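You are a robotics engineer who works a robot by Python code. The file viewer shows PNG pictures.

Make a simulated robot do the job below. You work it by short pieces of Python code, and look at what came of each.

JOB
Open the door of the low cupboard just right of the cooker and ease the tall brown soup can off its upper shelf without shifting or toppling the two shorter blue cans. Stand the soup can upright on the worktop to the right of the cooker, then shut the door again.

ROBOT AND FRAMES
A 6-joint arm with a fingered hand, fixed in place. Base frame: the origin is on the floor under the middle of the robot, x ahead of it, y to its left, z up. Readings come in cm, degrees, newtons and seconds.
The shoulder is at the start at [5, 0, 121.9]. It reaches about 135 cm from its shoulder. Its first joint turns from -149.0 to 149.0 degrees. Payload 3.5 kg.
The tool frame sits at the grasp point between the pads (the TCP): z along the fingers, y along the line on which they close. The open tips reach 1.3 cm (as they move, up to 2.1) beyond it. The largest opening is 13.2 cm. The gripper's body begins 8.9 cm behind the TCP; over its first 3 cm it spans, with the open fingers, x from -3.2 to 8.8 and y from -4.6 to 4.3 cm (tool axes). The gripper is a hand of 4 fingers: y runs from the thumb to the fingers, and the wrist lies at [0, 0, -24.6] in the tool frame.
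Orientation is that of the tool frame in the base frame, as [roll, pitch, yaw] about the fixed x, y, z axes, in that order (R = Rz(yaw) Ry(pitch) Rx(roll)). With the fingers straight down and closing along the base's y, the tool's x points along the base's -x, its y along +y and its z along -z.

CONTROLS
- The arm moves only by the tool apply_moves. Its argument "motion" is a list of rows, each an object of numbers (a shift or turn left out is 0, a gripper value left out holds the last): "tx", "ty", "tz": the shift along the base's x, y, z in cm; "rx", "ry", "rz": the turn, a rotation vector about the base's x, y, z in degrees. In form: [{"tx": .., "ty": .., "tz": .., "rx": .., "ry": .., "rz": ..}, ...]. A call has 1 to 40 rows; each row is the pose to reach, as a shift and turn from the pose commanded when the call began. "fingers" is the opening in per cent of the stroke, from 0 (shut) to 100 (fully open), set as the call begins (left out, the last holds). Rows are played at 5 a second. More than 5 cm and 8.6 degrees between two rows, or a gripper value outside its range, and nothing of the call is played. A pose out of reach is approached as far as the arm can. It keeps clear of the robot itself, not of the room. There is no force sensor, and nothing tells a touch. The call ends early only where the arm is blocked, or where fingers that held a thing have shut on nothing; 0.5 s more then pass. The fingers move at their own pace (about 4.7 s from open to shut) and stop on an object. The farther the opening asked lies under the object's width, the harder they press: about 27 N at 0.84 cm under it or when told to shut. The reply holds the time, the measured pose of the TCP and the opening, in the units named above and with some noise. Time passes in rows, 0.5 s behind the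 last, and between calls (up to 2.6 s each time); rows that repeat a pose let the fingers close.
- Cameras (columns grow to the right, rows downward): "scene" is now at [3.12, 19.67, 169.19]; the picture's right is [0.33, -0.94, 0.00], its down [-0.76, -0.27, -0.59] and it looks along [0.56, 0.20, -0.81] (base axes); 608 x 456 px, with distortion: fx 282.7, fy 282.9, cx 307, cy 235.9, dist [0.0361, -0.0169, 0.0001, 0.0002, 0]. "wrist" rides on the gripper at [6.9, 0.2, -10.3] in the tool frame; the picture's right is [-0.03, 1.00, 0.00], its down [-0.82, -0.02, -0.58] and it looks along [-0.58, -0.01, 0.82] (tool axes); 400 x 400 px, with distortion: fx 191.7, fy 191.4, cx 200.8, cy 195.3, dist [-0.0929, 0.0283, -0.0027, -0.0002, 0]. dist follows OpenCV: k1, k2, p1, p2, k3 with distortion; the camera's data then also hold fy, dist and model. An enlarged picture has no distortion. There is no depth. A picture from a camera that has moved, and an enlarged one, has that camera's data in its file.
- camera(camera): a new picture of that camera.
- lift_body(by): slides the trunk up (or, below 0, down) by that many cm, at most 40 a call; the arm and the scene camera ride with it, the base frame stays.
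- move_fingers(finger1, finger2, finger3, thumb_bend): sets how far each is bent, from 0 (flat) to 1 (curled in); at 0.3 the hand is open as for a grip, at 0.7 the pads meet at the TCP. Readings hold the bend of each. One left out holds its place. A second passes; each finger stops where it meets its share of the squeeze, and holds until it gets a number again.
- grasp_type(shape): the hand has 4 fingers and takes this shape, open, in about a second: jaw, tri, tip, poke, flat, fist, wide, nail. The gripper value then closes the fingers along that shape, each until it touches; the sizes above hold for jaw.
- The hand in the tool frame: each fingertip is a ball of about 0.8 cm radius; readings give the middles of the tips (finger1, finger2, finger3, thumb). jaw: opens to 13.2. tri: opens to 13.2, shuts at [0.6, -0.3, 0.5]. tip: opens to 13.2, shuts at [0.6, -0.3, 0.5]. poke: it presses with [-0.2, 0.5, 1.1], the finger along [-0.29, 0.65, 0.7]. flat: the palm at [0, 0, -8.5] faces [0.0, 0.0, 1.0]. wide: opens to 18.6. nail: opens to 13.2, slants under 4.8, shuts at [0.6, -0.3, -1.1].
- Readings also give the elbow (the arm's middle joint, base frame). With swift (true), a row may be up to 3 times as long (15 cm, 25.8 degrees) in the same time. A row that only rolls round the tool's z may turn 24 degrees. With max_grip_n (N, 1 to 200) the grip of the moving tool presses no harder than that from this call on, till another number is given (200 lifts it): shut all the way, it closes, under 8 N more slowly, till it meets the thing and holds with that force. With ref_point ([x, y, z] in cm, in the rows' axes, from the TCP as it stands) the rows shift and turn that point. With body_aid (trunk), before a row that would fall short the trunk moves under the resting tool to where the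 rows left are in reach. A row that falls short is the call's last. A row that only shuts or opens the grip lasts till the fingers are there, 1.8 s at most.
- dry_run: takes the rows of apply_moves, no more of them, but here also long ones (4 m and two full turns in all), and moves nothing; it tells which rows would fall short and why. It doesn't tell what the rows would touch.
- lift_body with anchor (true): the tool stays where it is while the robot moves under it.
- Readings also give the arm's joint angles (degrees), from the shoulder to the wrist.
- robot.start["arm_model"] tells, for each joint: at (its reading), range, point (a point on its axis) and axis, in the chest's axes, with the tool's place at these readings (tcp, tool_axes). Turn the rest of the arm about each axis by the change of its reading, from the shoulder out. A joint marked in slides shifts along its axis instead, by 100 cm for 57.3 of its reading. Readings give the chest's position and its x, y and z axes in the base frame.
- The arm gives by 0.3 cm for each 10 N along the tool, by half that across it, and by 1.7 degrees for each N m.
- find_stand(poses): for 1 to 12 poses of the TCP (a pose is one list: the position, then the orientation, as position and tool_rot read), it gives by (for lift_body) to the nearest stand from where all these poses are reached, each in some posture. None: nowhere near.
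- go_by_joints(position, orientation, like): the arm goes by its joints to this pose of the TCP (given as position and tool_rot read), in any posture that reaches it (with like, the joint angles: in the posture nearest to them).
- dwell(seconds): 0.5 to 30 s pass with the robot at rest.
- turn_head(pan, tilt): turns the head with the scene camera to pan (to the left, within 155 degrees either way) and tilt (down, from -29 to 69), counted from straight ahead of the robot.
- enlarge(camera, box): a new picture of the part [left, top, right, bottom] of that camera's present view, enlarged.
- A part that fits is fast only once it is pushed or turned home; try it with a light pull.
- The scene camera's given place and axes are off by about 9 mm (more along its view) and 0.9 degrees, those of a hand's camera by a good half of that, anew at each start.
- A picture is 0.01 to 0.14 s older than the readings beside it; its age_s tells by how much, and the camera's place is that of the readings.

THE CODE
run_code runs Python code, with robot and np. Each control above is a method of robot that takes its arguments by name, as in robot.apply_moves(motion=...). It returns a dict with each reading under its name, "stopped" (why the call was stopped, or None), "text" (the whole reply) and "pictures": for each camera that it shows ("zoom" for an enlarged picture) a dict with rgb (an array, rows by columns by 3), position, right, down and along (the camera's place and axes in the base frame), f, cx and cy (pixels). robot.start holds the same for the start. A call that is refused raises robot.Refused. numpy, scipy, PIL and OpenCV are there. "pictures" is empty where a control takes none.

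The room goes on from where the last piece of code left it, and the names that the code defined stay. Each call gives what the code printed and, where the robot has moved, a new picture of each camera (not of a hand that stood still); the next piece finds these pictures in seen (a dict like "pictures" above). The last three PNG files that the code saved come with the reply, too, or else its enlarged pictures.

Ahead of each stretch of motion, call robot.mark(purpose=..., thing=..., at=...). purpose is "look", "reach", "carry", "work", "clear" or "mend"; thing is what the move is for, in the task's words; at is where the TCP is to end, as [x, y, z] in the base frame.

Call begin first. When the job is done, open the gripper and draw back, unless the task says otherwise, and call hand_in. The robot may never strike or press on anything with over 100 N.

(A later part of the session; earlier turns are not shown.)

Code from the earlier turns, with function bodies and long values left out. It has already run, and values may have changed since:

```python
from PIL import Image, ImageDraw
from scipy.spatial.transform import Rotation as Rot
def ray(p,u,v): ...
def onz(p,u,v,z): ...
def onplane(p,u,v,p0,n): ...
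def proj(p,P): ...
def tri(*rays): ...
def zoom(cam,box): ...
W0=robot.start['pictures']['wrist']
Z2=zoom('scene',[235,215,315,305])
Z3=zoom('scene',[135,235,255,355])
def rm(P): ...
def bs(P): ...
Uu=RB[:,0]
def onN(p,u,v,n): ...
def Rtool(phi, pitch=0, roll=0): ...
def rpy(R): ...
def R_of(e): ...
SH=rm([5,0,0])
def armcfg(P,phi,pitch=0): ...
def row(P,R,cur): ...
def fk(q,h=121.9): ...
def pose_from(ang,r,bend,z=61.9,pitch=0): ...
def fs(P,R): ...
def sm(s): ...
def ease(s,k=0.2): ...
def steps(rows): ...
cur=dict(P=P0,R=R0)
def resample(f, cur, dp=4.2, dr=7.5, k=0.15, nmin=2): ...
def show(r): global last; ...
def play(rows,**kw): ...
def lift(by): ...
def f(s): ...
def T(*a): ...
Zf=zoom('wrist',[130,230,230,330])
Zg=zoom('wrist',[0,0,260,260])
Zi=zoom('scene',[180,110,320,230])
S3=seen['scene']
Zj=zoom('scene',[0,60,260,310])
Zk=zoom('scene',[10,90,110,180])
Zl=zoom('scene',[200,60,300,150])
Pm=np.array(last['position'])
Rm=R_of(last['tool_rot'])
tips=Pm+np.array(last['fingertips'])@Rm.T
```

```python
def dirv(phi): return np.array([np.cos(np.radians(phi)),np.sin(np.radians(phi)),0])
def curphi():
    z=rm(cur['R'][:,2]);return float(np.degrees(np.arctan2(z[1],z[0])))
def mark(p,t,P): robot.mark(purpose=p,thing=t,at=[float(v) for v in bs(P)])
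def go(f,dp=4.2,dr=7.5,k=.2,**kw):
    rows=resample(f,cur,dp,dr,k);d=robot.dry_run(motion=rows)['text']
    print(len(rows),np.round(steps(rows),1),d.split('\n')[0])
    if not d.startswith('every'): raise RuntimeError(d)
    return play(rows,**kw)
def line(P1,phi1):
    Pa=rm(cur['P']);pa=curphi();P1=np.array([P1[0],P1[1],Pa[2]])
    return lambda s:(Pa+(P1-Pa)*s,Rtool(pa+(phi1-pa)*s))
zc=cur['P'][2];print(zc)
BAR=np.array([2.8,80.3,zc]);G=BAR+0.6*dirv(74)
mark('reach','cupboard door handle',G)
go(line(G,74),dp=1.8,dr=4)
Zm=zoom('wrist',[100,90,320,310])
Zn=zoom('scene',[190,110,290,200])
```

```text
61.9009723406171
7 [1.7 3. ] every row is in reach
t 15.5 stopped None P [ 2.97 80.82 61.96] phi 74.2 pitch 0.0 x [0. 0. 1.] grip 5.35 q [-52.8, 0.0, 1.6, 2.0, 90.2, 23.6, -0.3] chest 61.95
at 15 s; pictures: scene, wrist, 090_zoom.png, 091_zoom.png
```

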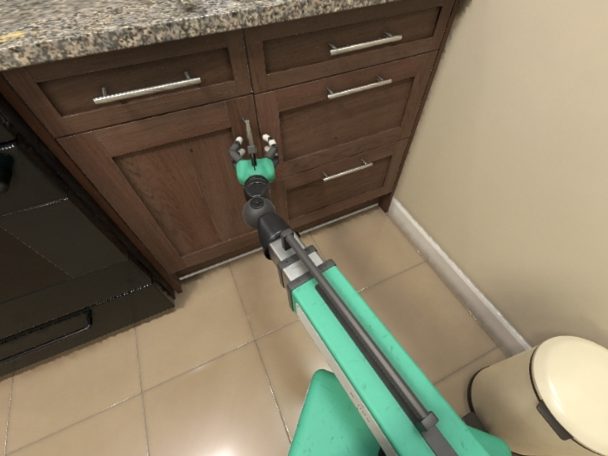

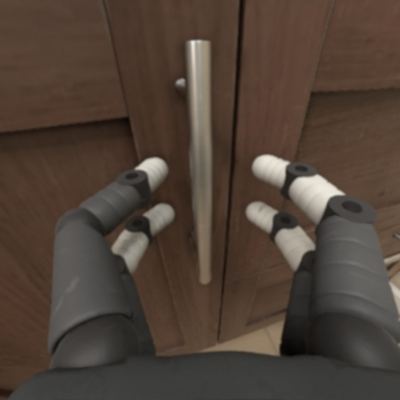

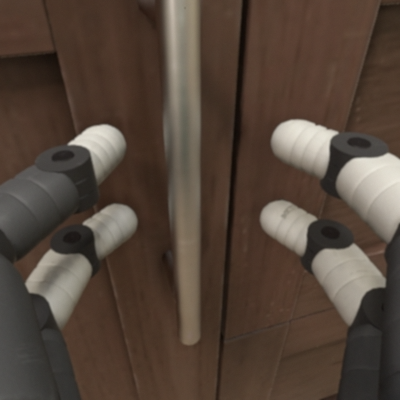

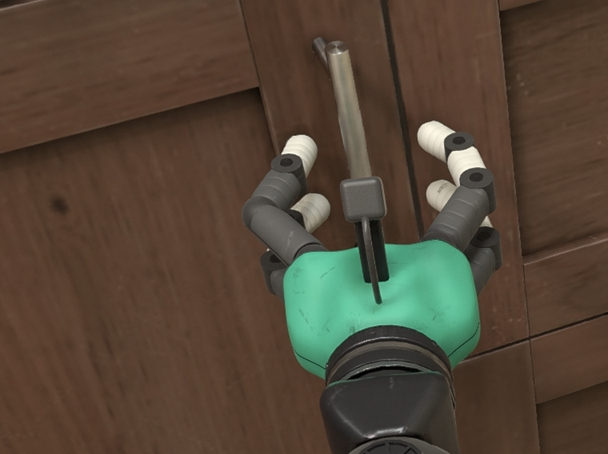

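```python
W4=seen['wrist']
G=rm(cur['P'])+0.42*dirv(74+90)
rw=row(G,Rtool(74),cur)
play([rw]*8,fingers=0,max_grip_n=20)
print(last['fingertips'])
Zm=zoom('wrist',[100,90,320,310])
Zn=zoom('scene',[190,110,290,200])
```

```text
t 17.5 stopped None P [ 2.49 81.06 61.96] phi 74.2 pitch 0.1 x [-0.  0.  1.] grip 0.02 q [-53.2, 0.0, 1.6, 2.0, 90.1, 24.1, -0.1] chest 61.95
[[1.84, 0.77, 0.45], [-1.85, 0.87, 0.46], [-1.85, -0.83, 0.54], [1.79, -0.86, 0.54]]
at 17 s; pictures: scene, wrist, 094_zoom.png, 095_zoom.png
```

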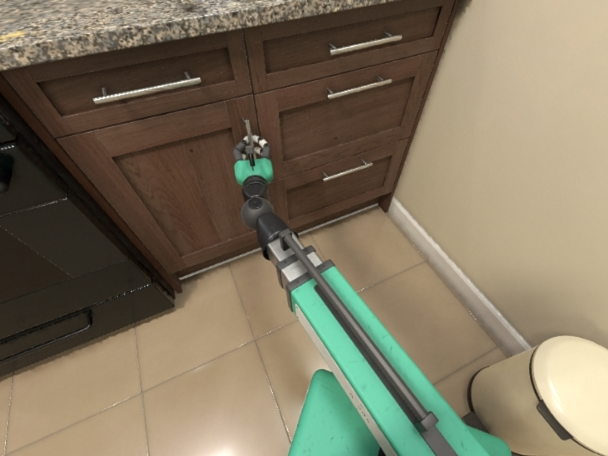

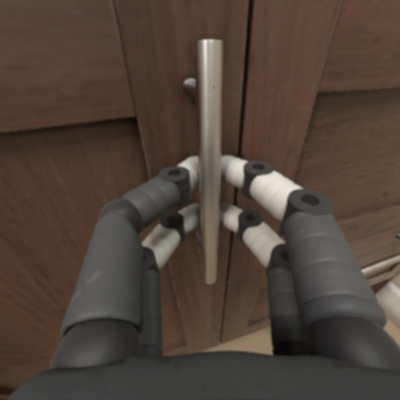

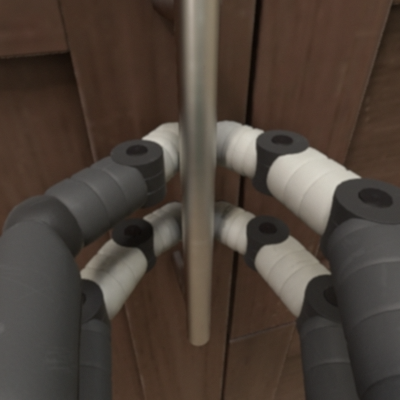

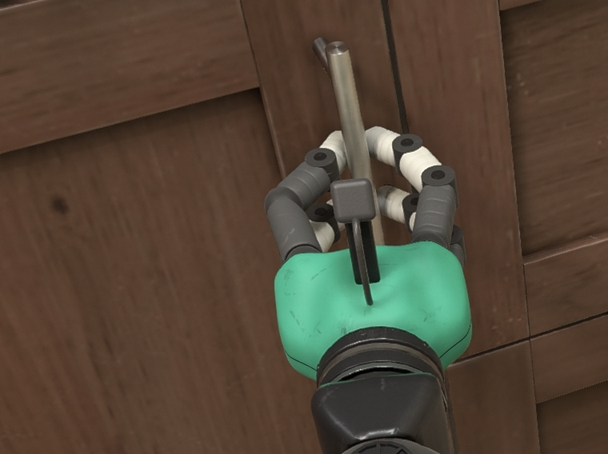

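```python
W5=seen['wrist']
BAR=rm(cur['P'])-0.7*dirv(74);HG=np.array([-36.1,84.4,zc]);print(BAR)
def rz(d): return Rot.from_euler('z',d,degrees=True).as_matrix()
def barat(th): return HG+rz(-th)@(BAR-HG)
def wr(P,phi):
    d=(np.array(P)-24.63*dirv(phi))[:2]-SH[:2];return np.hypot(*d),np.degrees(np.arctan2(d[1],d[0]))
from scipy.optimize import brentq
r00=wr(rm(cur['P']),74)[0]
def phi_th(th):
    rt=49.3+(r00-49.3)*np.exp(-th/9)
    return brentq(lambda p:wr(barat(th)+.7*dirv(p),p)[0]-rt,0,88)
for th in range(0,61,5):
    p=phi_th(th);print(th,round(p,1),round(p-(90-th),1),armcfg(barat(th)+.7*dirv(p),p))
TH=56
def f(s):
    p=phi_th(TH*s);return barat(TH*s)+.7*dirv(p),Rtool(p)
mark('work','cupboard door',f(1)[0])
go(f,dp=1.8,dr=3.5,k=.2)
Zo=zoom('scene',[30,70,290,330])
```

```text
[ 2.37 80.32 61.9 ]
0 74.0 -16.0 {'w': array([-4.2, 57.3, 61.9]), 'r': 54.3, 'ang': 98.2, 'bend': 24.2}
5 68.7 -16.3 {'w': array([-6.8, 54.7, 61.9]), 'r': 52.2, 'ang': 101.5, 'bend': 32.8}
10 61.8 -18.2 {'w': array([-10.2,  52.6,  61.9]), 'r': 51.0, 'ang': 105.7, 'bend': 43.8}
15 55.5 -19.5 {'w': array([-13.6,  50.8,  61.9]), 'r': 50.3, 'ang': 109.9, 'bend': 54.4}
20 50.0 -20.0 {'w': array([-16.7,  49.1,  61.9]), 'r': 49.8, 'ang': 114.0, 'bend': 64.0}
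25 45.5 -19.5 {'w': array([-19.7,  47.4,  61.9]), 'r': 49.6, 'ang': 117.9, 'bend': 72.4}
30 42.2 -17.8 {'w': array([-22.6,  45.6,  61.9]), 'r': 49.5, 'ang': 121.8, 'bend': 79.7}
35 39.9 -15.1 {'w': array([-25.3,  43.7,  61.9]), 'r': 49.4, 'ang': 125.7, 'bend': 85.8}
40 38.7 -11.3 {'w': array([-27.9,  41.6,  61.9]), 'r': 49.4, 'ang': 129.6, 'bend': 90.9}
45 38.8 -6.2 {'w': array([-30.4,  39.3,  61.9]), 'r': 49.3, 'ang': 133.5, 'bend': 94.7}
50 40.1 0.1 {'w': array([-32.8,  36.9,  61.9]), 'r': 49.3, 'ang': 137.4, 'bend': 97.3}
55 42.7 7.7 {'w': array([-35. ,  34.3,  61.9]), 'r': 49.3, 'ang': 141.4, 'bend': 98.7}
60 46.4 16.4 {'w': array([-36.9,  31.7,  61.9]), 'r': 49.3, 'ang': 145.1, 'bend': 98.8}
27 [1.8 3.4] every row is in reach
t 23.4 stopped None P [-17.55  50.73  61.97] phi 43.3 pitch 0.0 x [ 0. -0.  1.] grip 0.76 q [-97.1, 0.0, 0.2, 0.6, 90.0, 98.9, 0.1] chest 61.91
at 24 s; pictures: scene, wrist, 099_zoom.png
```

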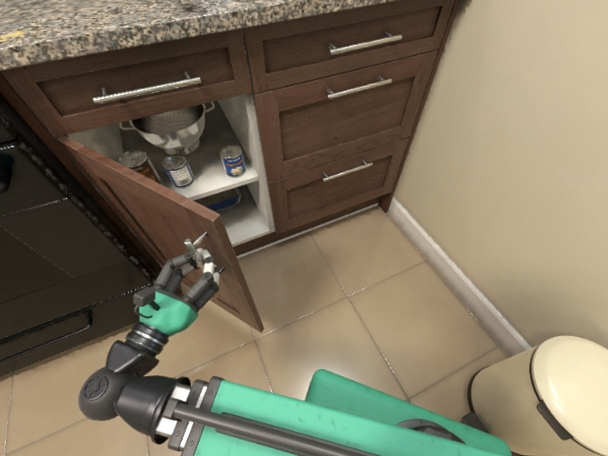

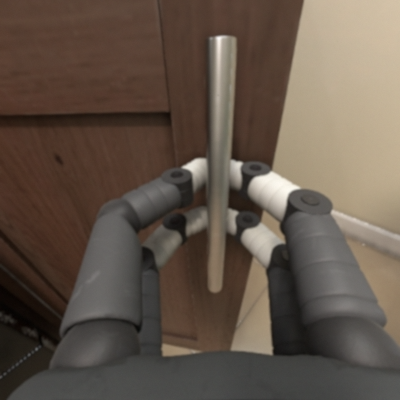

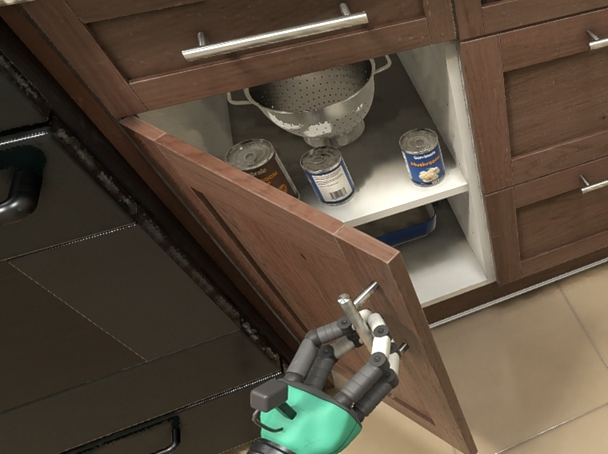

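```python
S5=seen['scene'];W6=seen['wrist']
print(last['fingertips'])
Zp=zoom('scene',[105,125,205,205])
Zq=zoom('scene',[190,120,290,200])
Zr=zoom('scene',[40,115,140,195])
for nm,uv in dict(hinge_out=(120,121),hinge_in=(135,115),edge_out=(388,262),edge_in=(399,251)).items(): print(nm,rm(onz(Zo,*uv,73.3)))
for u in (5,5.5,6):
  print('shelf front right',rm(onplane(Zo,468,184,Uu*u,Uu)))
print('side panel front top',onN(Zo,452,42,86))
```

```text
[[1.73, 0.69, 0.37], [-1.77, 0.59, 0.32], [-1.91, -0.63, 0.1], [1.83, -0.56, 0.26]]
hinge_out [-35.84  84.25  73.3 ]
hinge_in [-34.25  84.8   73.3 ]
edge_out [-12.77  49.23  73.3 ]
edge_in [-11.49  50.1   73.3 ]
shelf front right [ 5.   87.99 44.56]
shelf front right [ 5.5  90.14 42.62]
shelf front right [ 6.   92.29 40.69]
side panel front top [ 5.92 86.   72.52]
at 26 s; pictures: 101_zoom.png, 102_zoom.png, 103_zoom.png
```

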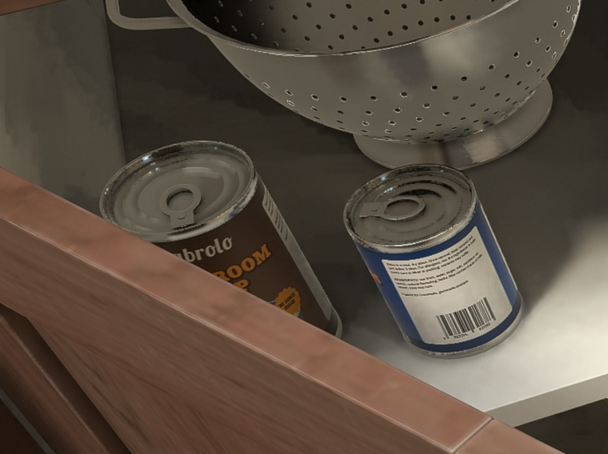

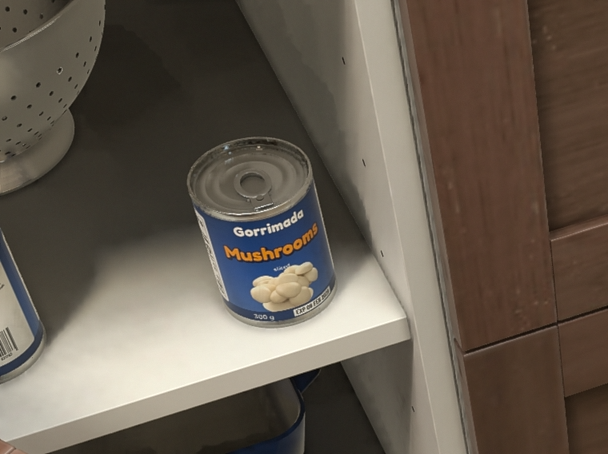

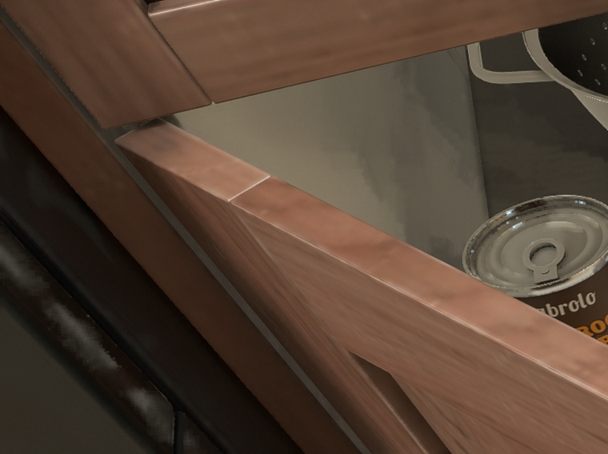

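```python
mark('clear','cupboard door handle',rm(cur['P'])+[0,0,21])
G=rm(cur['P'])-0.8*dirv(curphi())
rw=row(G,cur['R'],cur)
z0=dict(tx=0,ty=0,tz=0)
play([z0],fingers=32)
Zs=zoom('scene',[30,70,290,330])
print(last['fingertips'])
```

```text
t 27.3 stopped None P [-17.54  50.73  61.97] phi 43.2 pitch 0.0 x [ 0. -0.  1.] grip 4.6 q [-97.1, 0.0, 0.2, 0.6, 90.0, 98.9, 0.1] chest 61.91
[[1.84, 3.12, 0.47], [-1.77, 3.11, 0.45], [-1.81, -3.22, 0.49], [1.73, -3.01, 0.5]]
at 27 s; pictures: scene, wrist, 105_zoom.png
```

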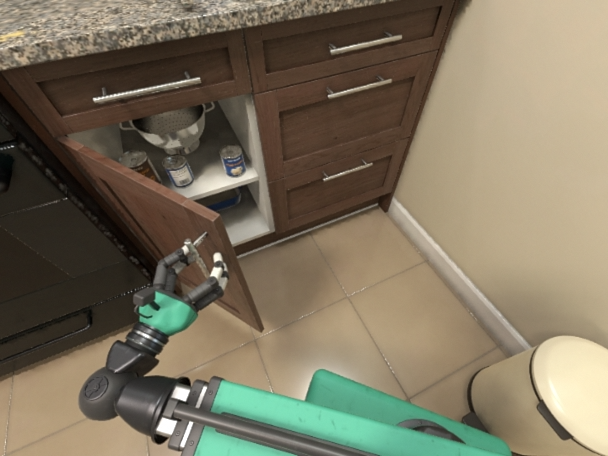

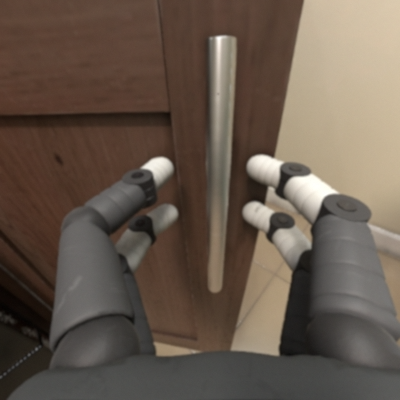

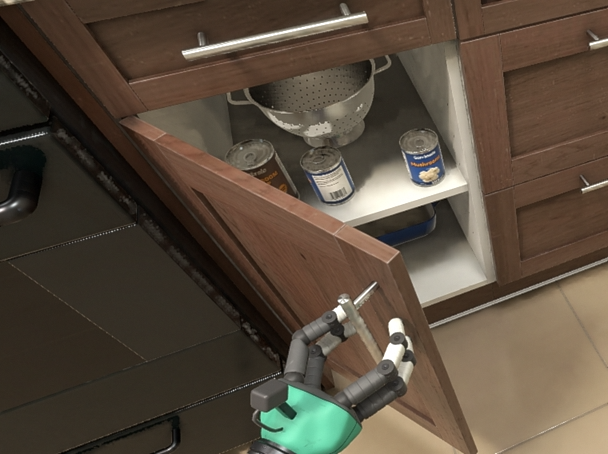

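```python
r=lift(20)
S6=robot.camera(camera='scene')['pictures']['scene']
c=proj(S6,bs([-19,93,52]))[0];print(c)
Zt=zoom('scene',[int(c[0]-45),int(c[1]-35),int(c[0]+45),int(c[1]+35)])
c=proj(S6,bs([0,93,50]))[0]
Zu=zoom('scene',[int(c[0]-45),int(c[1]-35),int(c[0]+45),int(c[1]+35)])
```

```text
t 29.9 stopped None P [-17.35  50.84  82.03] phi 43.2 pitch 0.0 x [ 0. -0.  1.] grip 4.34 q [-97.0, 0.0, 0.2, 0.6, 90.0, 98.9, 0.1] chest 81.97
[195.17 214.16]
at 30 s; pictures: scene, wrist, 109_zoom.png, 110_zoom.png
```

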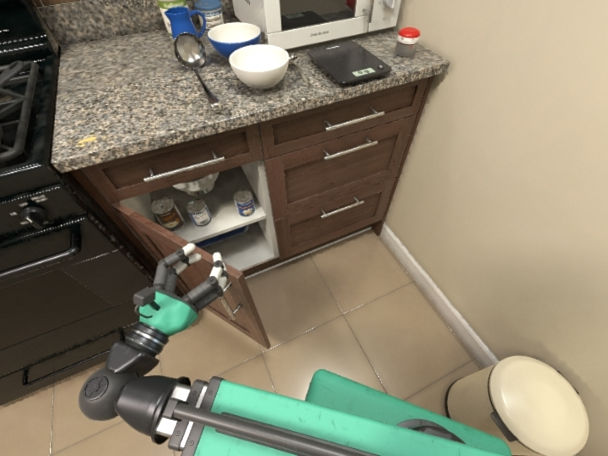

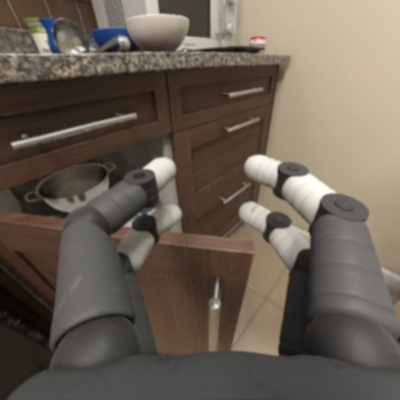

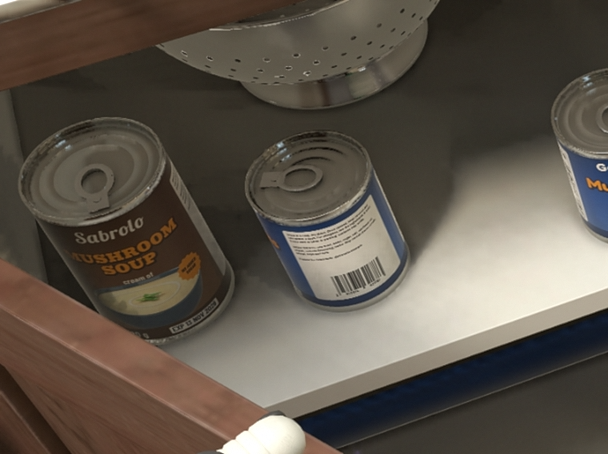

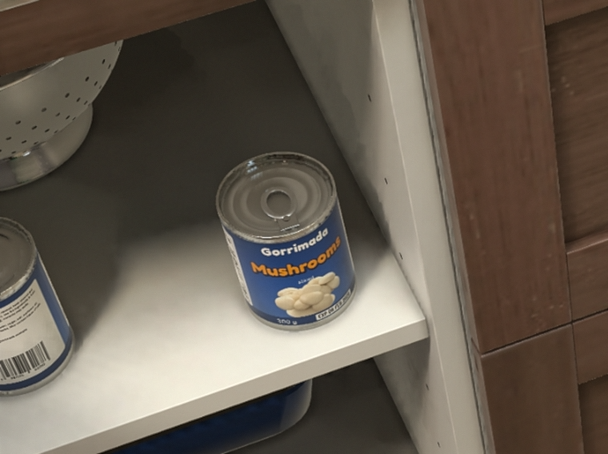

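```python
from scipy.optimize import least_squares
W7=seen['wrist']
def fitcirc(obs,x0,zfix=None):
    def res(x):
        z=x[3] if zfix is None else zfix
        return [np.linalg.norm(rm(onz(p,u,v,z))[:2]-x[:2])-x[2] for p,pts in obs for u,v in pts]
    s=least_squares(res,x0);return s.x,np.abs(s.fun).max().round(2)
print('soup top',fitcirc([(Zp,[(100,205),(147,153),(205,141),(256,172),(225,221),(150,241)]),(Zt,[(19,185),(55,134),(108,117),(165,158),(135,203),(62,224)])],[-24,93,4,55]))
print('blue1 top',fitcirc([(Zp,[(344,218),(378,178),(430,164),(476,196),(450,235),(385,251)]),(Zt,[(246,188),(272,146),(320,131),(372,168),(350,205),(290,225)])],[-14,93,3,53]))
print('blue2 top',fitcirc([(Zq,[(188,182),(215,147),(260,137),(311,170),(285,208),(235,220)]),(Zu,[(217,202),(240,165),(283,152),(336,192),(312,230),(265,243)])],[0,93,3,53]))
print('shelf corner',T((Zq,405,315),(Zu,426,317)))
print('tab',T((Zp,181,200),(Zt,93,181)),T((Zp,402,208),(Zt,299,178)),T((Zq,252,184),(Zu,279,203)))
for z in (43,44,45):
    print(z,'soup bot',fitcirc([(Zt,[(235,280),(225,308),(200,330),(160,346)])],[-24,93,4],z),'blue1',fitcirc([(Zt,[(410,258),(395,290),(345,311),(305,298)])],[-14,93,3],z),'edge',rm(onz(Zt,265,402,z)),rm(onz(Zt,606,293,z)))
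print('colander base',fitcirc([(Zp,[(355,140),(410,166),(480,160),(530,135),(553,98)]),(Zt,[(243,87),(300,109),(360,100),(410,70),(428,35)])],[-14,110,6,44]))
print('door edge',T((Zo,388,262),(W7,252,253)),rm(onz(W7,252,253,73.4)),rm(onz(W7,253,240,73.4)))
```

```text
soup top (array([-28.09,  98.85,   3.89,  55.3 ]), np.float64(0.18))
blue1 top (array([-17.88,  96.01,   3.48,  52.65]), np.float64(0.17))
blue2 top (array([-1.17, 93.17,  3.5 , 52.94]), np.float64(0.22))
shelf corner (array([ 4.87, 87.86, 44.9 ]), [0.14, 0.14])
tab (array([-28.19,  98.16,  55.14]), [0.02, 0.02]) (array([-18.37,  96.29,  52.53]), [0.04, 0.04]) (array([-1.15, 92.93, 52.65]), [0.09, 0.09])
43 soup bot (array([ 13701.51, -22211.25,  26194.46]), np.float64(0.57)) blue1 (array([  1756.4 , -36064.48,  36203.57]), np.float64(1.09)) edge [-24.75  89.84  43.  ] [-4.66 89.03 43.  ]
44 soup bot (array([ 19828.87, -32169.49,  37885.91]), np.float64(0.56)) blue1 (array([  1130.52, -23381.57,  23504.31]), np.float64(1.08)) edge [-24.6   88.99  44.  ] [-4.74 88.18 44.  ]
45 soup bot (array([ 27219.88, -44180.61,  51988.  ]), np.float64(0.56)) blue1 (array([  2470.5 , -50471.86,  50626.79]), np.float64(1.07)) edge [-24.45  88.13  45.  ] [-4.82 87.34 45.  ]
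colander base (array([ -18170.59, -239837.77,  240630.89,      48.37]), np.float64(2.53))
door edge (array([-12.95,  48.42,  73.69]), [0.39, 0.39]) [-13.09  48.19  73.4 ] [-11.55  49.    73.4 ]
at 30 s; pictures: none, as the robot has not moved
```

```python
for p,uv in [(Zr,(470,90)),(Zr,(487,205)),(Zp,(110,45)),(Zp,(124,160)),(Zt,(10,95)),(Zt,(22,155)),(Zq,(240,10)),(Zq,(375,258)),(Zu,(270,10)),(Zu,(390,245))]:
    print(rm(onz(p,*uv,44.4)))
def circ(c,r,z,n=60): t=np.linspace(0,2*np.pi,n);return np.stack([c[0]+r*np.cos(t),c[1]+r*np.sin(t),np.full(n,z)],1)
def overlay(p,curves,name,sc=2):
    im=Image.fromarray(p['rgb']);im=im.resize((im.width*sc,im.height*sc),Image.BICUBIC);d=ImageDraw.Draw(im)
    for cv in curves:
        uv=(proj(p,bs(cv))+.5)*sc-.5; d.line([tuple(x) for x in uv],fill=(0,255,0),width=1)
    im.save(name)
cans=[((-28.1,98.7),3.8,55.3),((-17.9,96),3.4,52.7),((-1.17,93.2),3.4,52.8)]
cv=[circ(c,r_,z) for c,r_,zt in cans for z in (zt,44.4)]
overlay(Zt,cv,'o1.png')
print('colander',[rm(onz(Zt,*uv,44.4)) for uv in [(243,87),(300,109),(360,100),(410,70),(428,35)]])
print('col handle L',T((Zo,229,100),(W7,24,198)),'R',T((Zo,390,63),(W7,115,166)))
Image.fromarray(W0['rgb']).resize((1000,1000),Image.BICUBIC).save('w0.png')
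Image.fromarray(W4['rgb']).resize((1000,1000),Image.BICUBIC).save('w4.png')
```

```text
[-34.11 134.63  44.4 ]
[-34.21 121.09  44.4 ]
[-34.02 133.47  44.4 ]
[-34.29 120.09  44.4 ]
[-34.13 119.96  44.4 ]
[-34.19 114.21  44.4 ]
[  5.15 123.23  44.4 ]
[ 4.95 94.04 44.4 ]
[  5.3  119.09  44.4 ]
[ 5.18 94.74 44.4 ]
colander [array([-20.53, 114.21,  44.4 ]), array([-17.67, 110.66,  44.4 ]), array([-14.03, 109.79,  44.4 ]), array([-10.46, 111.07,  44.4 ]), array([ -8.57, 113.75,  44.4 ])]
col handle L (array([-30.01, 115.65,  56.43]), [0.57, 0.57]) R (array([  0.01, 113.8 ,  56.7 ]), [0.01, 0.01])
at 30 s; pictures: o1.png, w0.png, w4.png
```

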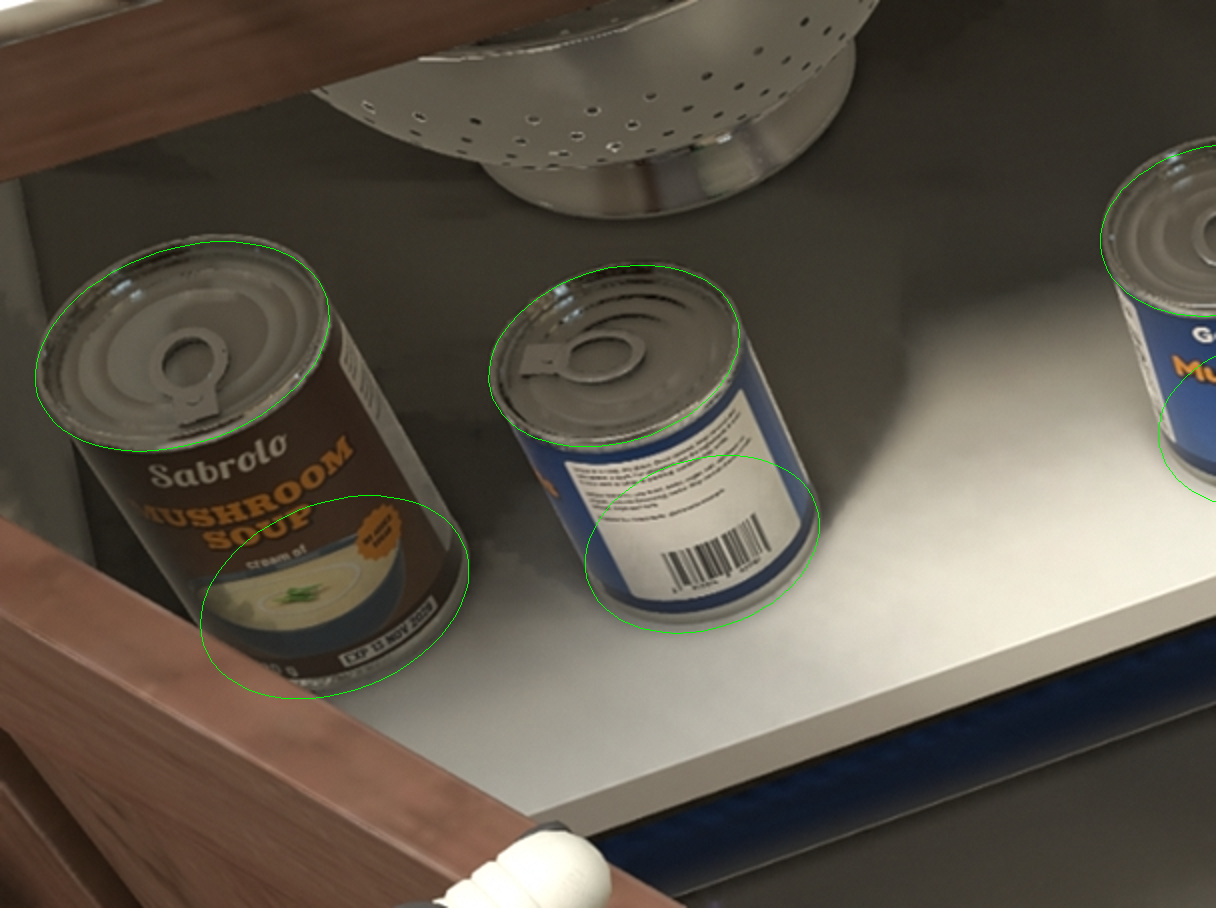

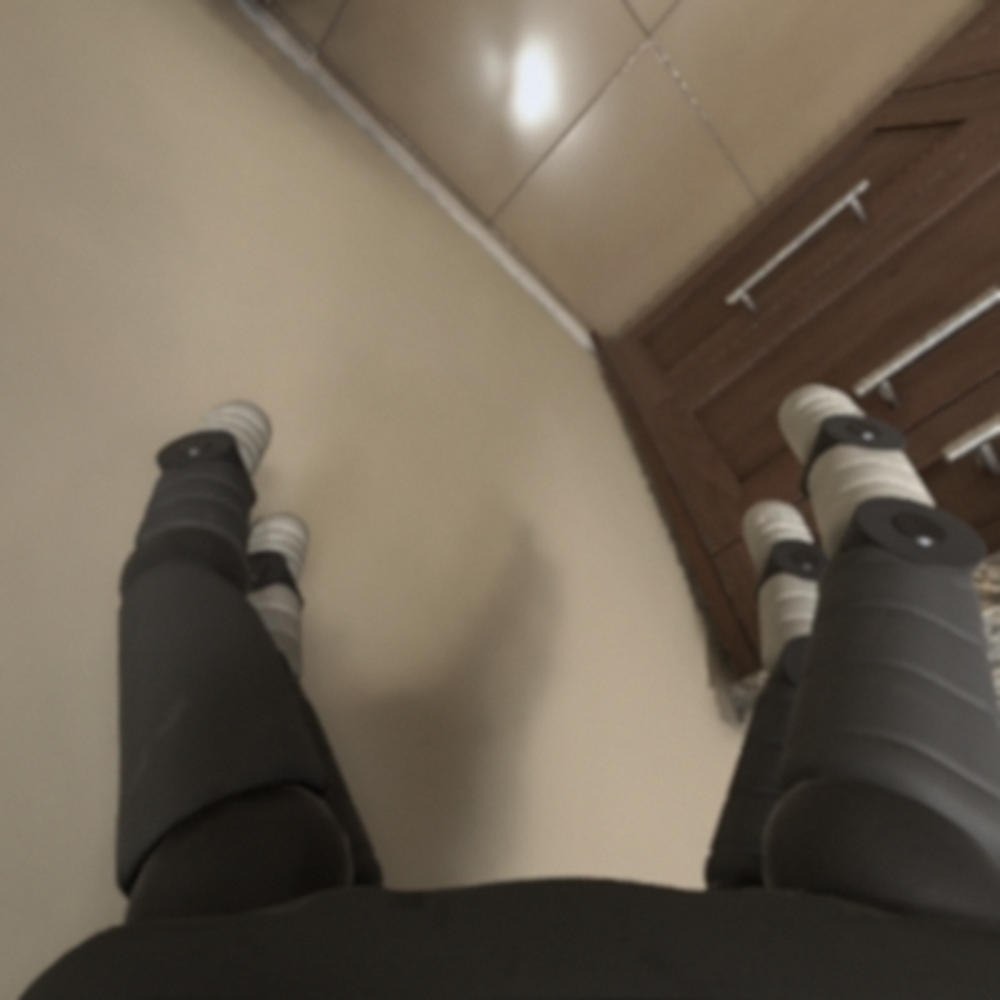

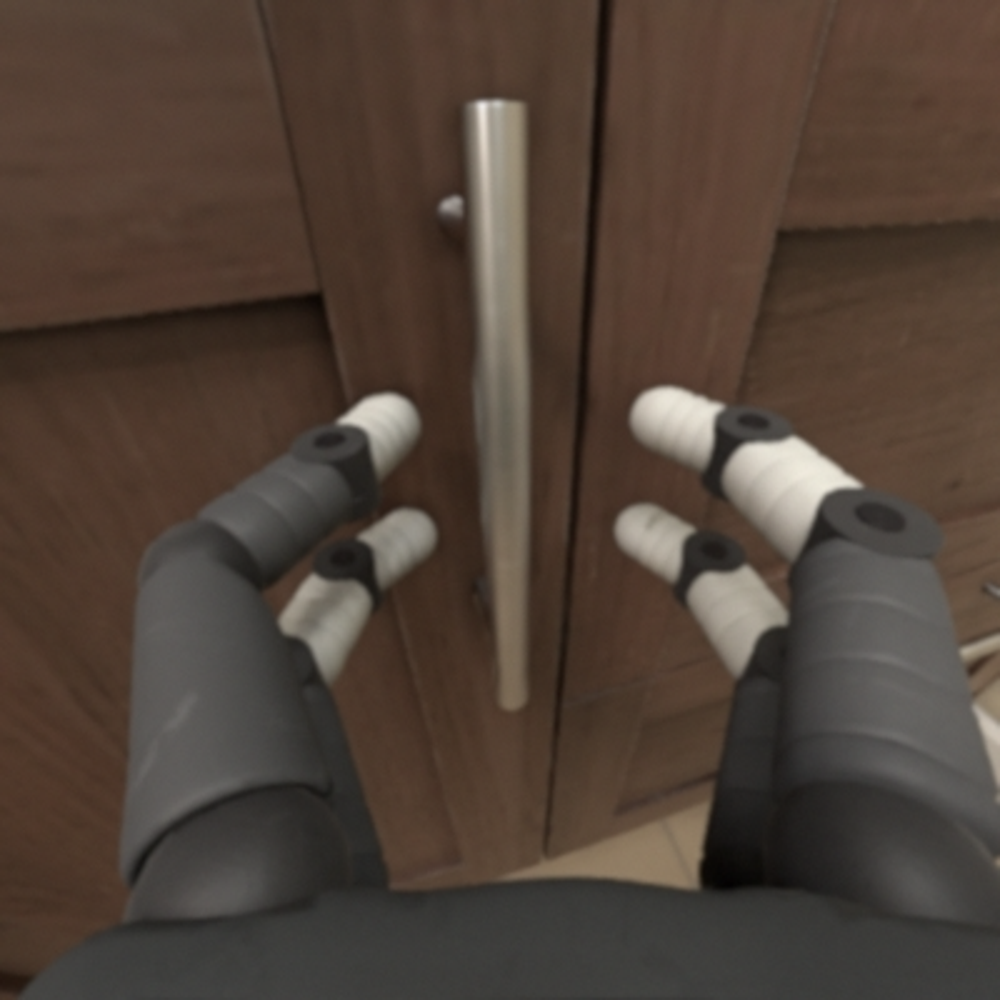

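```python
Rs=R_of(robot.start['tool_rot']);Ps=np.array(robot.start['position'])
WC=dict(W0);WC['position']=np.array([6.9,.2,-10.3])
for k in('right','down','along'): WC[k]=Rs.T@W0[k]
print(Rs.T@(W0['position']-Ps),WC['right'],WC['down'],WC['along'])
tp=[(1.8,7.4,.5),(-1.8,7.4,.5),(-1.8,-7.4,.5),(1.8,-7.4,.5),(1.8,3.4,.5),(-1.8,3.4,.5),(-1.8,-3.4,.5),(1.8,-3.4,.5)]
px=(np.array([(816,420),(771,529),(282,538),(240,431),(662,418),(639,528),(413,532),(391,422)])+.5)/2.5-.5
def adj(c,x):
    c=dict(c);M=Rot.from_rotvec(x[3:],degrees=True).as_matrix();c['position']=c['position']+x[:3]
    for k in('right','down','along'): c[k]=M@c[k]
    return c
s=least_squares(lambda x:np.r_[(proj(adj(WC,x),tp)-px).ravel()/1.0,x[:3]/.4,x[3:]/.45],np.zeros(6));print(s.x,s.fun[:16]);XW=s.x
WT=adj(WC,XW)
def onx(uv,x): uv=(np.array(uv)+.5)/2.5-.5; return onplane(WT,*uv,[x,0,0],np.array([1,0,0]))
print('open13 f1',onx((862,432),2.6),onx((918,529),2.75),'f2',onx((797,557),-1),'f3',onx((267,567),-1),'th',onx((197,449),2.6),onx((185,580),1.8))
print('open5  f1',onx((752,422),2.6),onx((880,517),2.75),'f2',onx((712,548),-1),'f3',onx((342,558),-1),'th',onx((330,440),2.6),onx((197,575),1.8))
print('discs',onx((716,422),2.6),onx((790,424),2.6),onx((822,512),2.75),onx((942,530),2.75))
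print('thumb outer',onx((121,580),1.8),onx((120,860),1.8),onx((143,560),1.8),onx((123,860),1.8))
print('shut f1',onx((257*2.5,167*2.5),2.6),onx((311*2.5,201*2.5),2.75))
Zv=zoom('scene',[125,230,245,340])
```

```text
[  7.02   0.36 -10.27] [-0.03  1.   -0.  ] [-0.82 -0.02 -0.58] [-0.58 -0.01  0.82]
[ 0.44 -0.61  0.04  0.25  0.04 -0.04] [-0.81 -0.81  0.77 -1.04 -0.61 -1.19  0.24 -0.68 -0.2   0.74  0.96  0.71 -0.83  0.73  0.26  1.25]
open13 f1 [ 2.6   6.97 -1.72] [ 2.75  5.73 -5.02] f2 [-1.    6.79 -1.67] f3 [-1.   -6.66 -1.7 ] th [ 2.6  -6.97 -1.89] [ 1.8  -5.88 -4.89]
open5  f1 [ 2.6   4.79 -1.21] [ 2.75  5.33 -4.71] f2 [-1.    4.73 -1.24] f3 [-1.   -4.78 -1.37] th [ 2.6  -4.15 -1.65] [ 1.8  -5.73 -4.77]
discs [ 2.6   4.   -1.19] [ 2.6   5.59 -1.32] [ 2.75  4.46 -4.55] [ 2.75  6.09 -5.06]
thumb outer [ 1.8  -7.05 -4.9 ] [ 1.8  -4.41 -8.81] [ 1.8  -6.96 -4.41] [ 1.8  -4.38 -8.81]
shut f1 [ 2.6   2.47 -0.93] [ 2.75  3.86 -4.27]
at 30 s; pictures: 112_zoom.png
```

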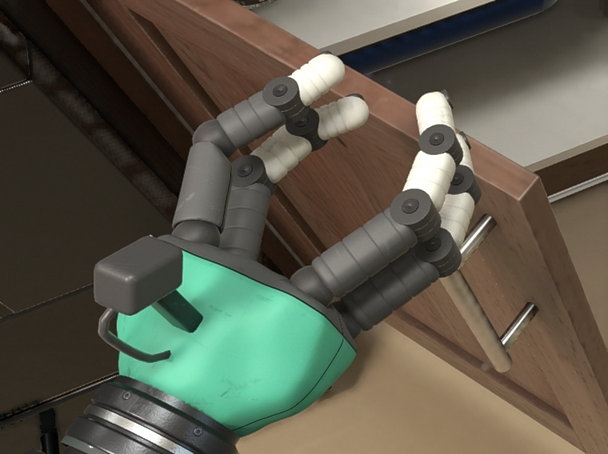

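```python
def fing(w):
    y=w/2+.8
    d=[np.polyval(np.polyfit([.8,3.4,7.4],v,2),y) for v in ([2.5,4.8,6.9],[-.95,-1.25,-1.7],[3.9,5.35,5.75],[-4.3,-4.7,-5.0])]
    return np.array([[y,.5],[d[0],d[1]],[d[2],d[3]],[2.6,-9]])
def hand(w):
    pts=[];J=fing(w)
    for x,sg,nm in((1.8,1,0),(-1.8,1,1),(-1.8,-1,2),(1.8,-1,3)):
        rad=[.8,.87,1.05,1.1] if nm!=3 else [.8,.9,1.3,1.4]
        for i in range(3):
            for t in np.linspace(0,1,8,endpoint=False):
                p=J[i]*(1-t)+J[i+1]*t;pts.append((x,sg*p[0],p[1],rad[i]*(1-t)+rad[i+1]*t,nm))
    for x in(-2,2):
        for y in(-3.1,0,3.1):
            for z in(-10.3,-12.5): pts.append((x,y,z,1.5,4))
    for z in(-10,-11.5): pts.append((7.4,0,z,2,5))
    for z in np.linspace(-15,-24.6,5): pts.append((0,0,z,4,6))
    return np.array(pts)
def world(H,P,R): return np.array(P)+rm(H[:,:3]@R.T)
def dcan(X,c,r_,zt):
    a_=np.hypot(X[:,0]-c[0],X[:,1]-c[1])-r_;b_=X[:,2]-zt
    return np.where((a_>0)&(b_>0),np.hypot(a_,b_),np.maximum(a_,b_))
WALL=-34.15
def clear(P,R,w):
    H=hand(w);X=world(H,P,R);rr=H[:,3]
    a_=84-X[:,1];b_=73.3-X[:,2];ce=np.where((a_>0)&(b_>0),np.hypot(a_,b_),np.maximum(a_,b_))
    return dict(wall=(X[:,0]-rr-WALL).min(),blue=(dcan(X,*cans[1])-rr).min(),soup=(dcan(X,*cans[0])-rr).min(),ceil=(ce-rr).min())
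def gpose(phi,p,deep,under):
    R=Rtool(phi,p);t=np.radians(p)
    mid=np.array([*cans[0][0],cans[0][2]-under-1.8*np.cos(t)])+deep*dirv(phi)
    return mid-.5*rm(R[:,2]),R
for phi in(100,105,110,115,120):
  for p in (33,38):
    for deep in (0,.5):
        P,R=gpose(phi,p,deep,.8);c=clear(P,R,8.1)
        out=min(clear(P+[0,-d,1.5],R,7.3)['blue'] for d in range(12))
        print(phi,p,deep,{k:round(float(v),2) for k,v in c.items()},'out',round(out,2),'wristz',round(P[2]+24.63*np.sin(np.radians(p)),1))
```

```text
100 33 0 {'wall': -0.42, 'blue': -0.27, 'soup': 0.35, 'ceil': 4.92} out 0.72 wristz 66.7
100 33 0.5 {'wall': -0.5, 'blue': -0.12, 'soup': 0.27, 'ceil': 4.65} out 0.78 wristz 66.7
100 38 0 {'wall': -0.46, 'blue': -0.09, 'soup': 0.37, 'ceil': 2.75} out 0.97 wristz 68.6
100 38 0.5 {'wall': -0.54, 'blue': 0.09, 'soup': 0.29, 'ceil': 2.41} out 1.02 wristz 68.6
105 33 0 {'wall': -0.25, 'blue': -0.33, 'soup': 0.35, 'ceil': 4.71} out 0.67 wristz 66.7
105 33 0.5 {'wall': -0.38, 'blue': -0.15, 'soup': 0.27, 'ceil': 4.4} out 0.73 wristz 66.7
105 38 0 {'wall': -0.31, 'blue': -0.09, 'soup': 0.37, 'ceil': 2.49} out 0.91 wristz 68.6
105 38 0.5 {'wall': -0.44, 'blue': 0.12, 'soup': 0.29, 'ceil': 2.17} out 0.98 wristz 68.6
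110 33 0 {'wall': -0.05, 'blue': -0.31, 'soup': 0.35, 'ceil': 4.36} out 0.63 wristz 66.7
110 33 0.5 {'wall': -0.22, 'blue': -0.09, 'soup': 0.27, 'ceil': 4.08} out 0.72 wristz 66.7
110 38 0 {'wall': -0.13, 'blue': -0.02, 'soup': 0.37, 'ceil': 2.15} out 0.88 wristz 68.6
110 38 0.5 {'wall': -0.3, 'blue': 0.23, 'soup': 0.29, 'ceil': 1.86} out 0.97 wristz 68.6
115 33 0 {'wall': 0.19, 'blue': -0.23, 'soup': 0.35, 'ceil': 3.95} out 0.62 wristz 66.7
115 33 0.5 {'wall': -0.02, 'blue': 0.0, 'soup': 0.27, 'ceil': 3.71} out 0.73 wristz 66.7
115 38 0 {'wall': 0.1, 'blue': 0.12, 'soup': 0.37, 'ceil': 1.75} out 0.87 wristz 68.6
115 38 0.5 {'wall': -0.11, 'blue': 0.37, 'soup': 0.29, 'ceil': 1.51} out 0.99 wristz 68.6
120 33 0 {'wall': 0.47, 'blue': -0.09, 'soup': 0.35, 'ceil': 3.52} out 0.63 wristz 66.7
120 33 0.5 {'wall': 0.22, 'blue': 0.15, 'soup': 0.27, 'ceil': 3.33} out 0.77 wristz 66.7
120 38 0 {'wall': 0.36, 'blue': 0.28, 'soup': 0.37, 'ceil': 1.35} out 0.89 wristz 68.6
120 38 0.5 {'wall': 0.11, 'blue': 0.56, 'soup': 0.29, 'ceil': 1.17} out 1.02 wristz 68.6
at 30 s; pictures: none, as the robot has not moved
```

```python
Zw=zoom('scene',[60,320,280,456])
an=142.0;ad=dirv(an);al=dirv(an+90)
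cv=[np.array([SH+ad*r_+al*l+[0,0,81.95] for r_ in np.linspace(20,55,10)]) for l in(-6,-4,0,4)]+[circ((SH+ad*49.3)[:2],3.6,81.95)]+[np.array([SH+ad*r_+al*l+[0,0,81.95] for l in(-7,7)]) for r_ in(30,40)]
overlay(Zw,cv,'o1.png')
print('colander rim',fitcirc([(Zp,[(175,10),(230,42),(330,58),(430,38),(500,8)]),(Zo,[(246,93),(372,75)])],[-15,115,12],56.8))
overlay(Zo,[circ((-14.8,115.3),12,56.8),circ((-14.8,115.3),6.2,44.4)],'o2.png')
COL=((-14.8,115.3),12.2,57)
for phi in(125,130,135,140,145,150,155,160):
  for p in (28,33):
        P,R=gpose(phi,p,.1,1.2);c=clear(P,R,9.0);H=hand(9);X=world(H,P,R)
        out=min(clear(P+[0,-d,2],R,7.3)['blue'] for d in range(12))
        print(phi,p,{k:round(float(v),2) for k,v in c.items()},'col',round((dcan(X,*COL)-H[:,3]).min(),1),'out',round(out,2),armcfg(P,phi,p))
```

```text
colander rim (array([-14.86, 115.61,  11.59]), np.float64(0.22))
125 28 {'wall': 0.37, 'blue': -0.65, 'soup': 0.75, 'ceil': 5.62} col 2.8 out 0.55 {'w': array([-15.4,  80.6,  64.3]), 'r': 79.4, 'ang': 103.8, 'bend': -21.2}
125 33 {'wall': 0.29, 'blue': -0.22, 'soup': 0.77, 'ceil': 3.46} col 2.7 out 0.78 {'w': array([-16.1,  81.5,  66.3]), 'r': 80.4, 'ang': 104.1, 'bend': -20.9}
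130 28 {'wall': 0.58, 'blue': -0.47, 'soup': 0.75, 'ceil': 5.27} col 2.6 out 0.62 {'w': array([-13.9,  81.8,  64.3]), 'r': 80.2, 'ang': 102.6, 'bend': -27.4}
130 33 {'wall': 0.5, 'blue': 0.01, 'soup': 0.77, 'ceil': 3.17} col 2.5 out 0.86 {'w': array([-14.6,  82.6,  66.3]), 'r': 81.2, 'ang': 102.9, 'bend': -27.1}
135 28 {'wall': 0.83, 'blue': -0.26, 'soup': 0.75, 'ceil': 5.05} col 2.4 out 0.71 {'w': array([-12.5,  83.1,  64.3]), 'r': 81.1, 'ang': 101.4, 'bend': -33.6}
135 33 {'wall': 0.74, 'blue': 0.27, 'soup': 0.77, 'ceil': 3.04} col 2.3 out 0.95 {'w': array([-13.3,  83.9,  66.3]), 'r': 82.1, 'ang': 101.8, 'bend': -33.2}
140 28 {'wall': 1.12, 'blue': -0.02, 'soup': 0.75, 'ceil': 5.01} col 2.2 out 0.79 {'w': array([-11.2,  84.5,  64.3]), 'r': 82.3, 'ang': 100.3, 'bend': -39.7}
140 33 {'wall': 1.02, 'blue': 0.58, 'soup': 0.77, 'ceil': 3.04} col 2.2 out 1.07 {'w': array([-12. ,  85.2,  66.3]), 'r': 83.2, 'ang': 100.8, 'bend': -39.2}
145 28 {'wall': 1.44, 'blue': 0.22, 'soup': 0.75, 'ceil': 5.01} col 2.1 out 0.91 {'w': array([-10. ,  86. ,  64.3]), 'r': 83.6, 'ang': 99.3, 'bend': -45.7}
145 33 {'wall': 1.33, 'blue': 0.85, 'soup': 0.77, 'ceil': 3.04} col 2.1 out 1.22 {'w': array([-10.9,  86.7,  66.3]), 'r': 84.4, 'ang': 99.9, 'bend': -45.1}
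150 28 {'wall': 1.78, 'blue': 0.46, 'soup': 0.75, 'ceil': 5.01} col 1.9 out 1.02 {'w': array([-9. , 87.7, 64.3]), 'r': 85.0, 'ang': 98.5, 'bend': -51.5}
150 33 {'wall': 1.66, 'blue': 1.12, 'soup': 0.77, 'ceil': 3.04} col 1.9 out 1.35 {'w': array([-9.9, 88.2, 66.3]), 'r': 85.7, 'ang': 99.0, 'bend': -51.0}
155 28 {'wall': 2.15, 'blue': 0.7, 'soup': 0.75, 'ceil': 5.01} col 1.6 out 1.14 {'w': array([-8.1, 89.4, 64.3]), 'r': 86.6, 'ang': 97.7, 'bend': -57.3}
155 33 {'wall': 2.03, 'blue': 1.4, 'soup': 0.77, 'ceil': 3.04} col 1.6 out 1.51 {'w': array([-9.1, 89.8, 66.3]), 'r': 87.2, 'ang': 98.3, 'bend': -56.7}
160 28 {'wall': 2.55, 'blue': 0.95, 'soup': 0.75, 'ceil': 5.01} col 1.1 out 1.3 {'w': array([-7.3, 91.1, 64.3]), 'r': 88.3, 'ang': 97.1, 'bend': -62.9}
160 33 {'wall': 2.42, 'blue': 1.68, 'soup': 0.77, 'ceil': 3.04} col 1.2 out 1.69 {'w': array([-8.4, 91.5, 66.3]), 'r': 88.8, 'ang': 97.7, 'bend': -62.3}
at 30 s; pictures: o1.png, o2.png
```

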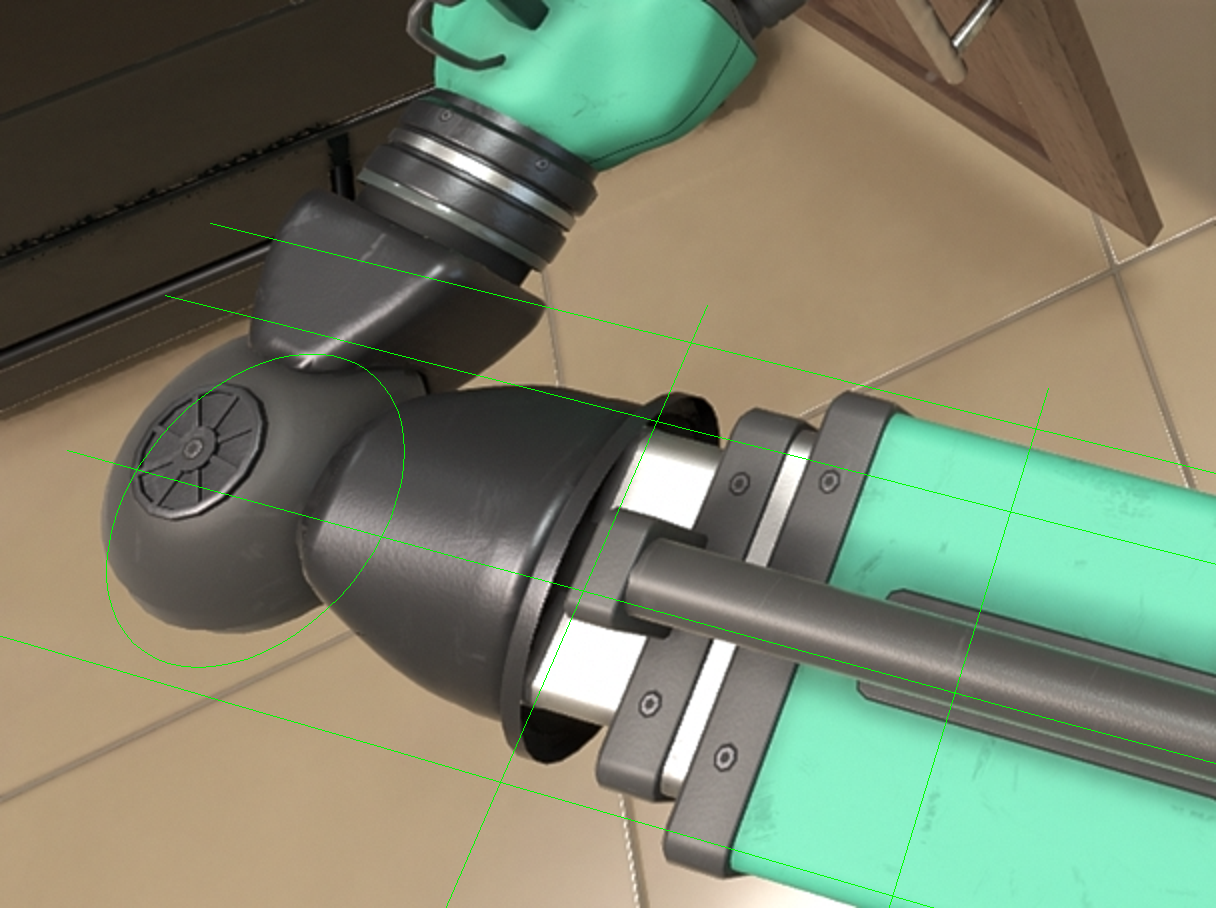

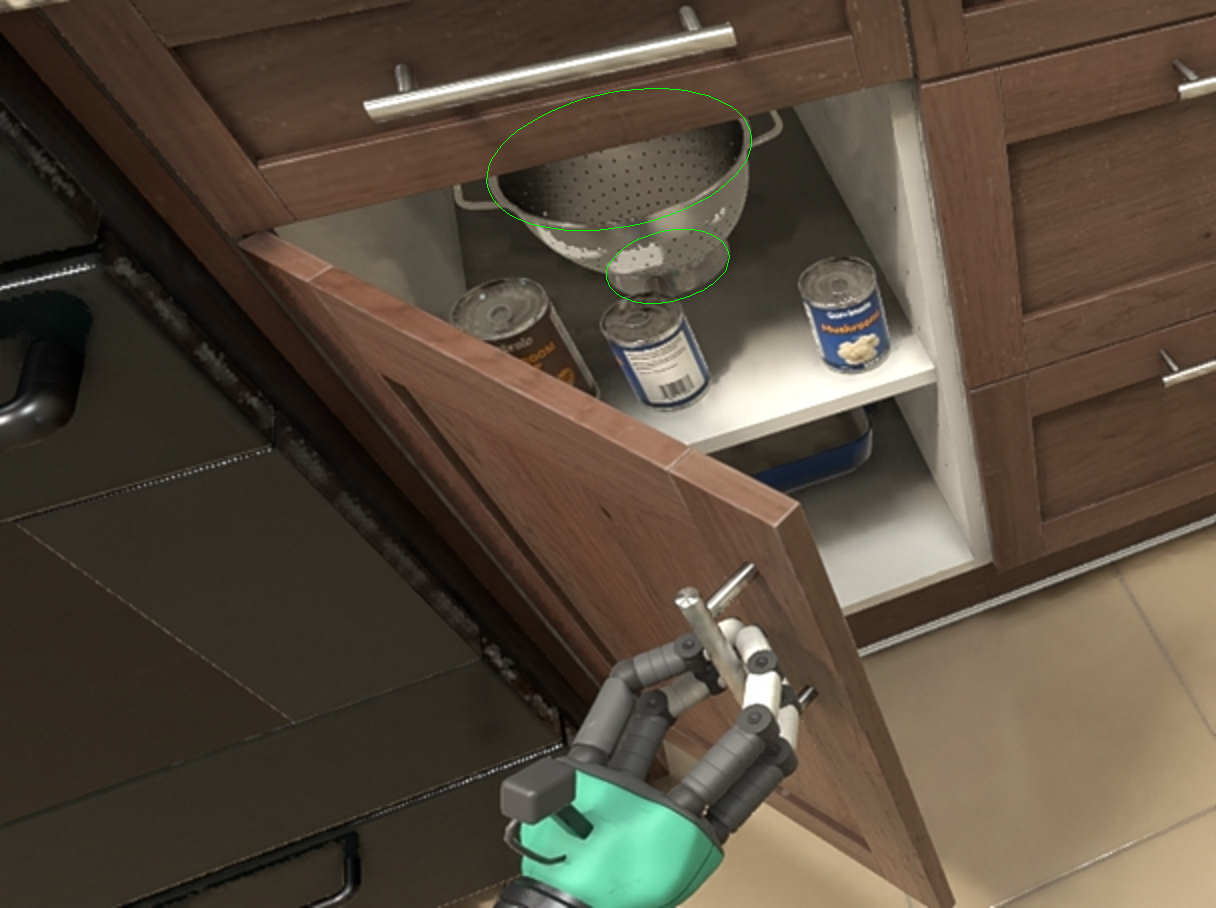

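```python
zc=cur['P'][2];c0=armcfg(rm(cur['P']),curphi());print(c0)
r0_,a0_=wr(rm(cur['P']),curphi());b0_=a0_-curphi()
def f(s): return pose_from(a0_+(95-a0_)*s,r0_+(49.2-r0_)*s,b0_+(-27-b0_)*s,zc)
H=hand(4.4);print('max N',max((world(H,*f(s))[:,1]+H[:,3]).max() for s in np.linspace(0,1,50)))
mark('reach','tall brown soup can',gpose(152,32,.1,1.2)[0])
go(f,dp=4,dr=6,k=.2)
q=last['joint angles']
if abs(q[4]-90)<5 and last['stopped'] is None:
    lift(-16.2)
    Zx=zoom('wrist',[130,90,290,250])
    Zy=zoom('wrist',[0,0,400,200])
```

```text
{'w': array([-35.4,  33.8,  81.9]), 'r': 49.3, 'ang': 142.1, 'bend': 98.8}
max N 77.08514750916065
17 [3.5 5.8] every row is in reach
t 33.7 stopped None P [-13.92  73.37  81.96] phi 121.7 pitch 0.0 x [-0.  0.  1.] grip 4.3 q [-50.1, 0.0, 0.2, 0.5, 89.9, -26.8, 0.0] chest 81.96
t 35.8 stopped None P [-13.75  73.48  65.71] phi 121.6 pitch -0.0 x [-0. -0.  1.] grip 4.3 q [-50.0, 0.0, 0.2, 0.5, 90.0, -26.8, -0.1] chest 65.71
at 36 s; pictures: scene, wrist, 117_zoom.png, 118_zoom.png
```

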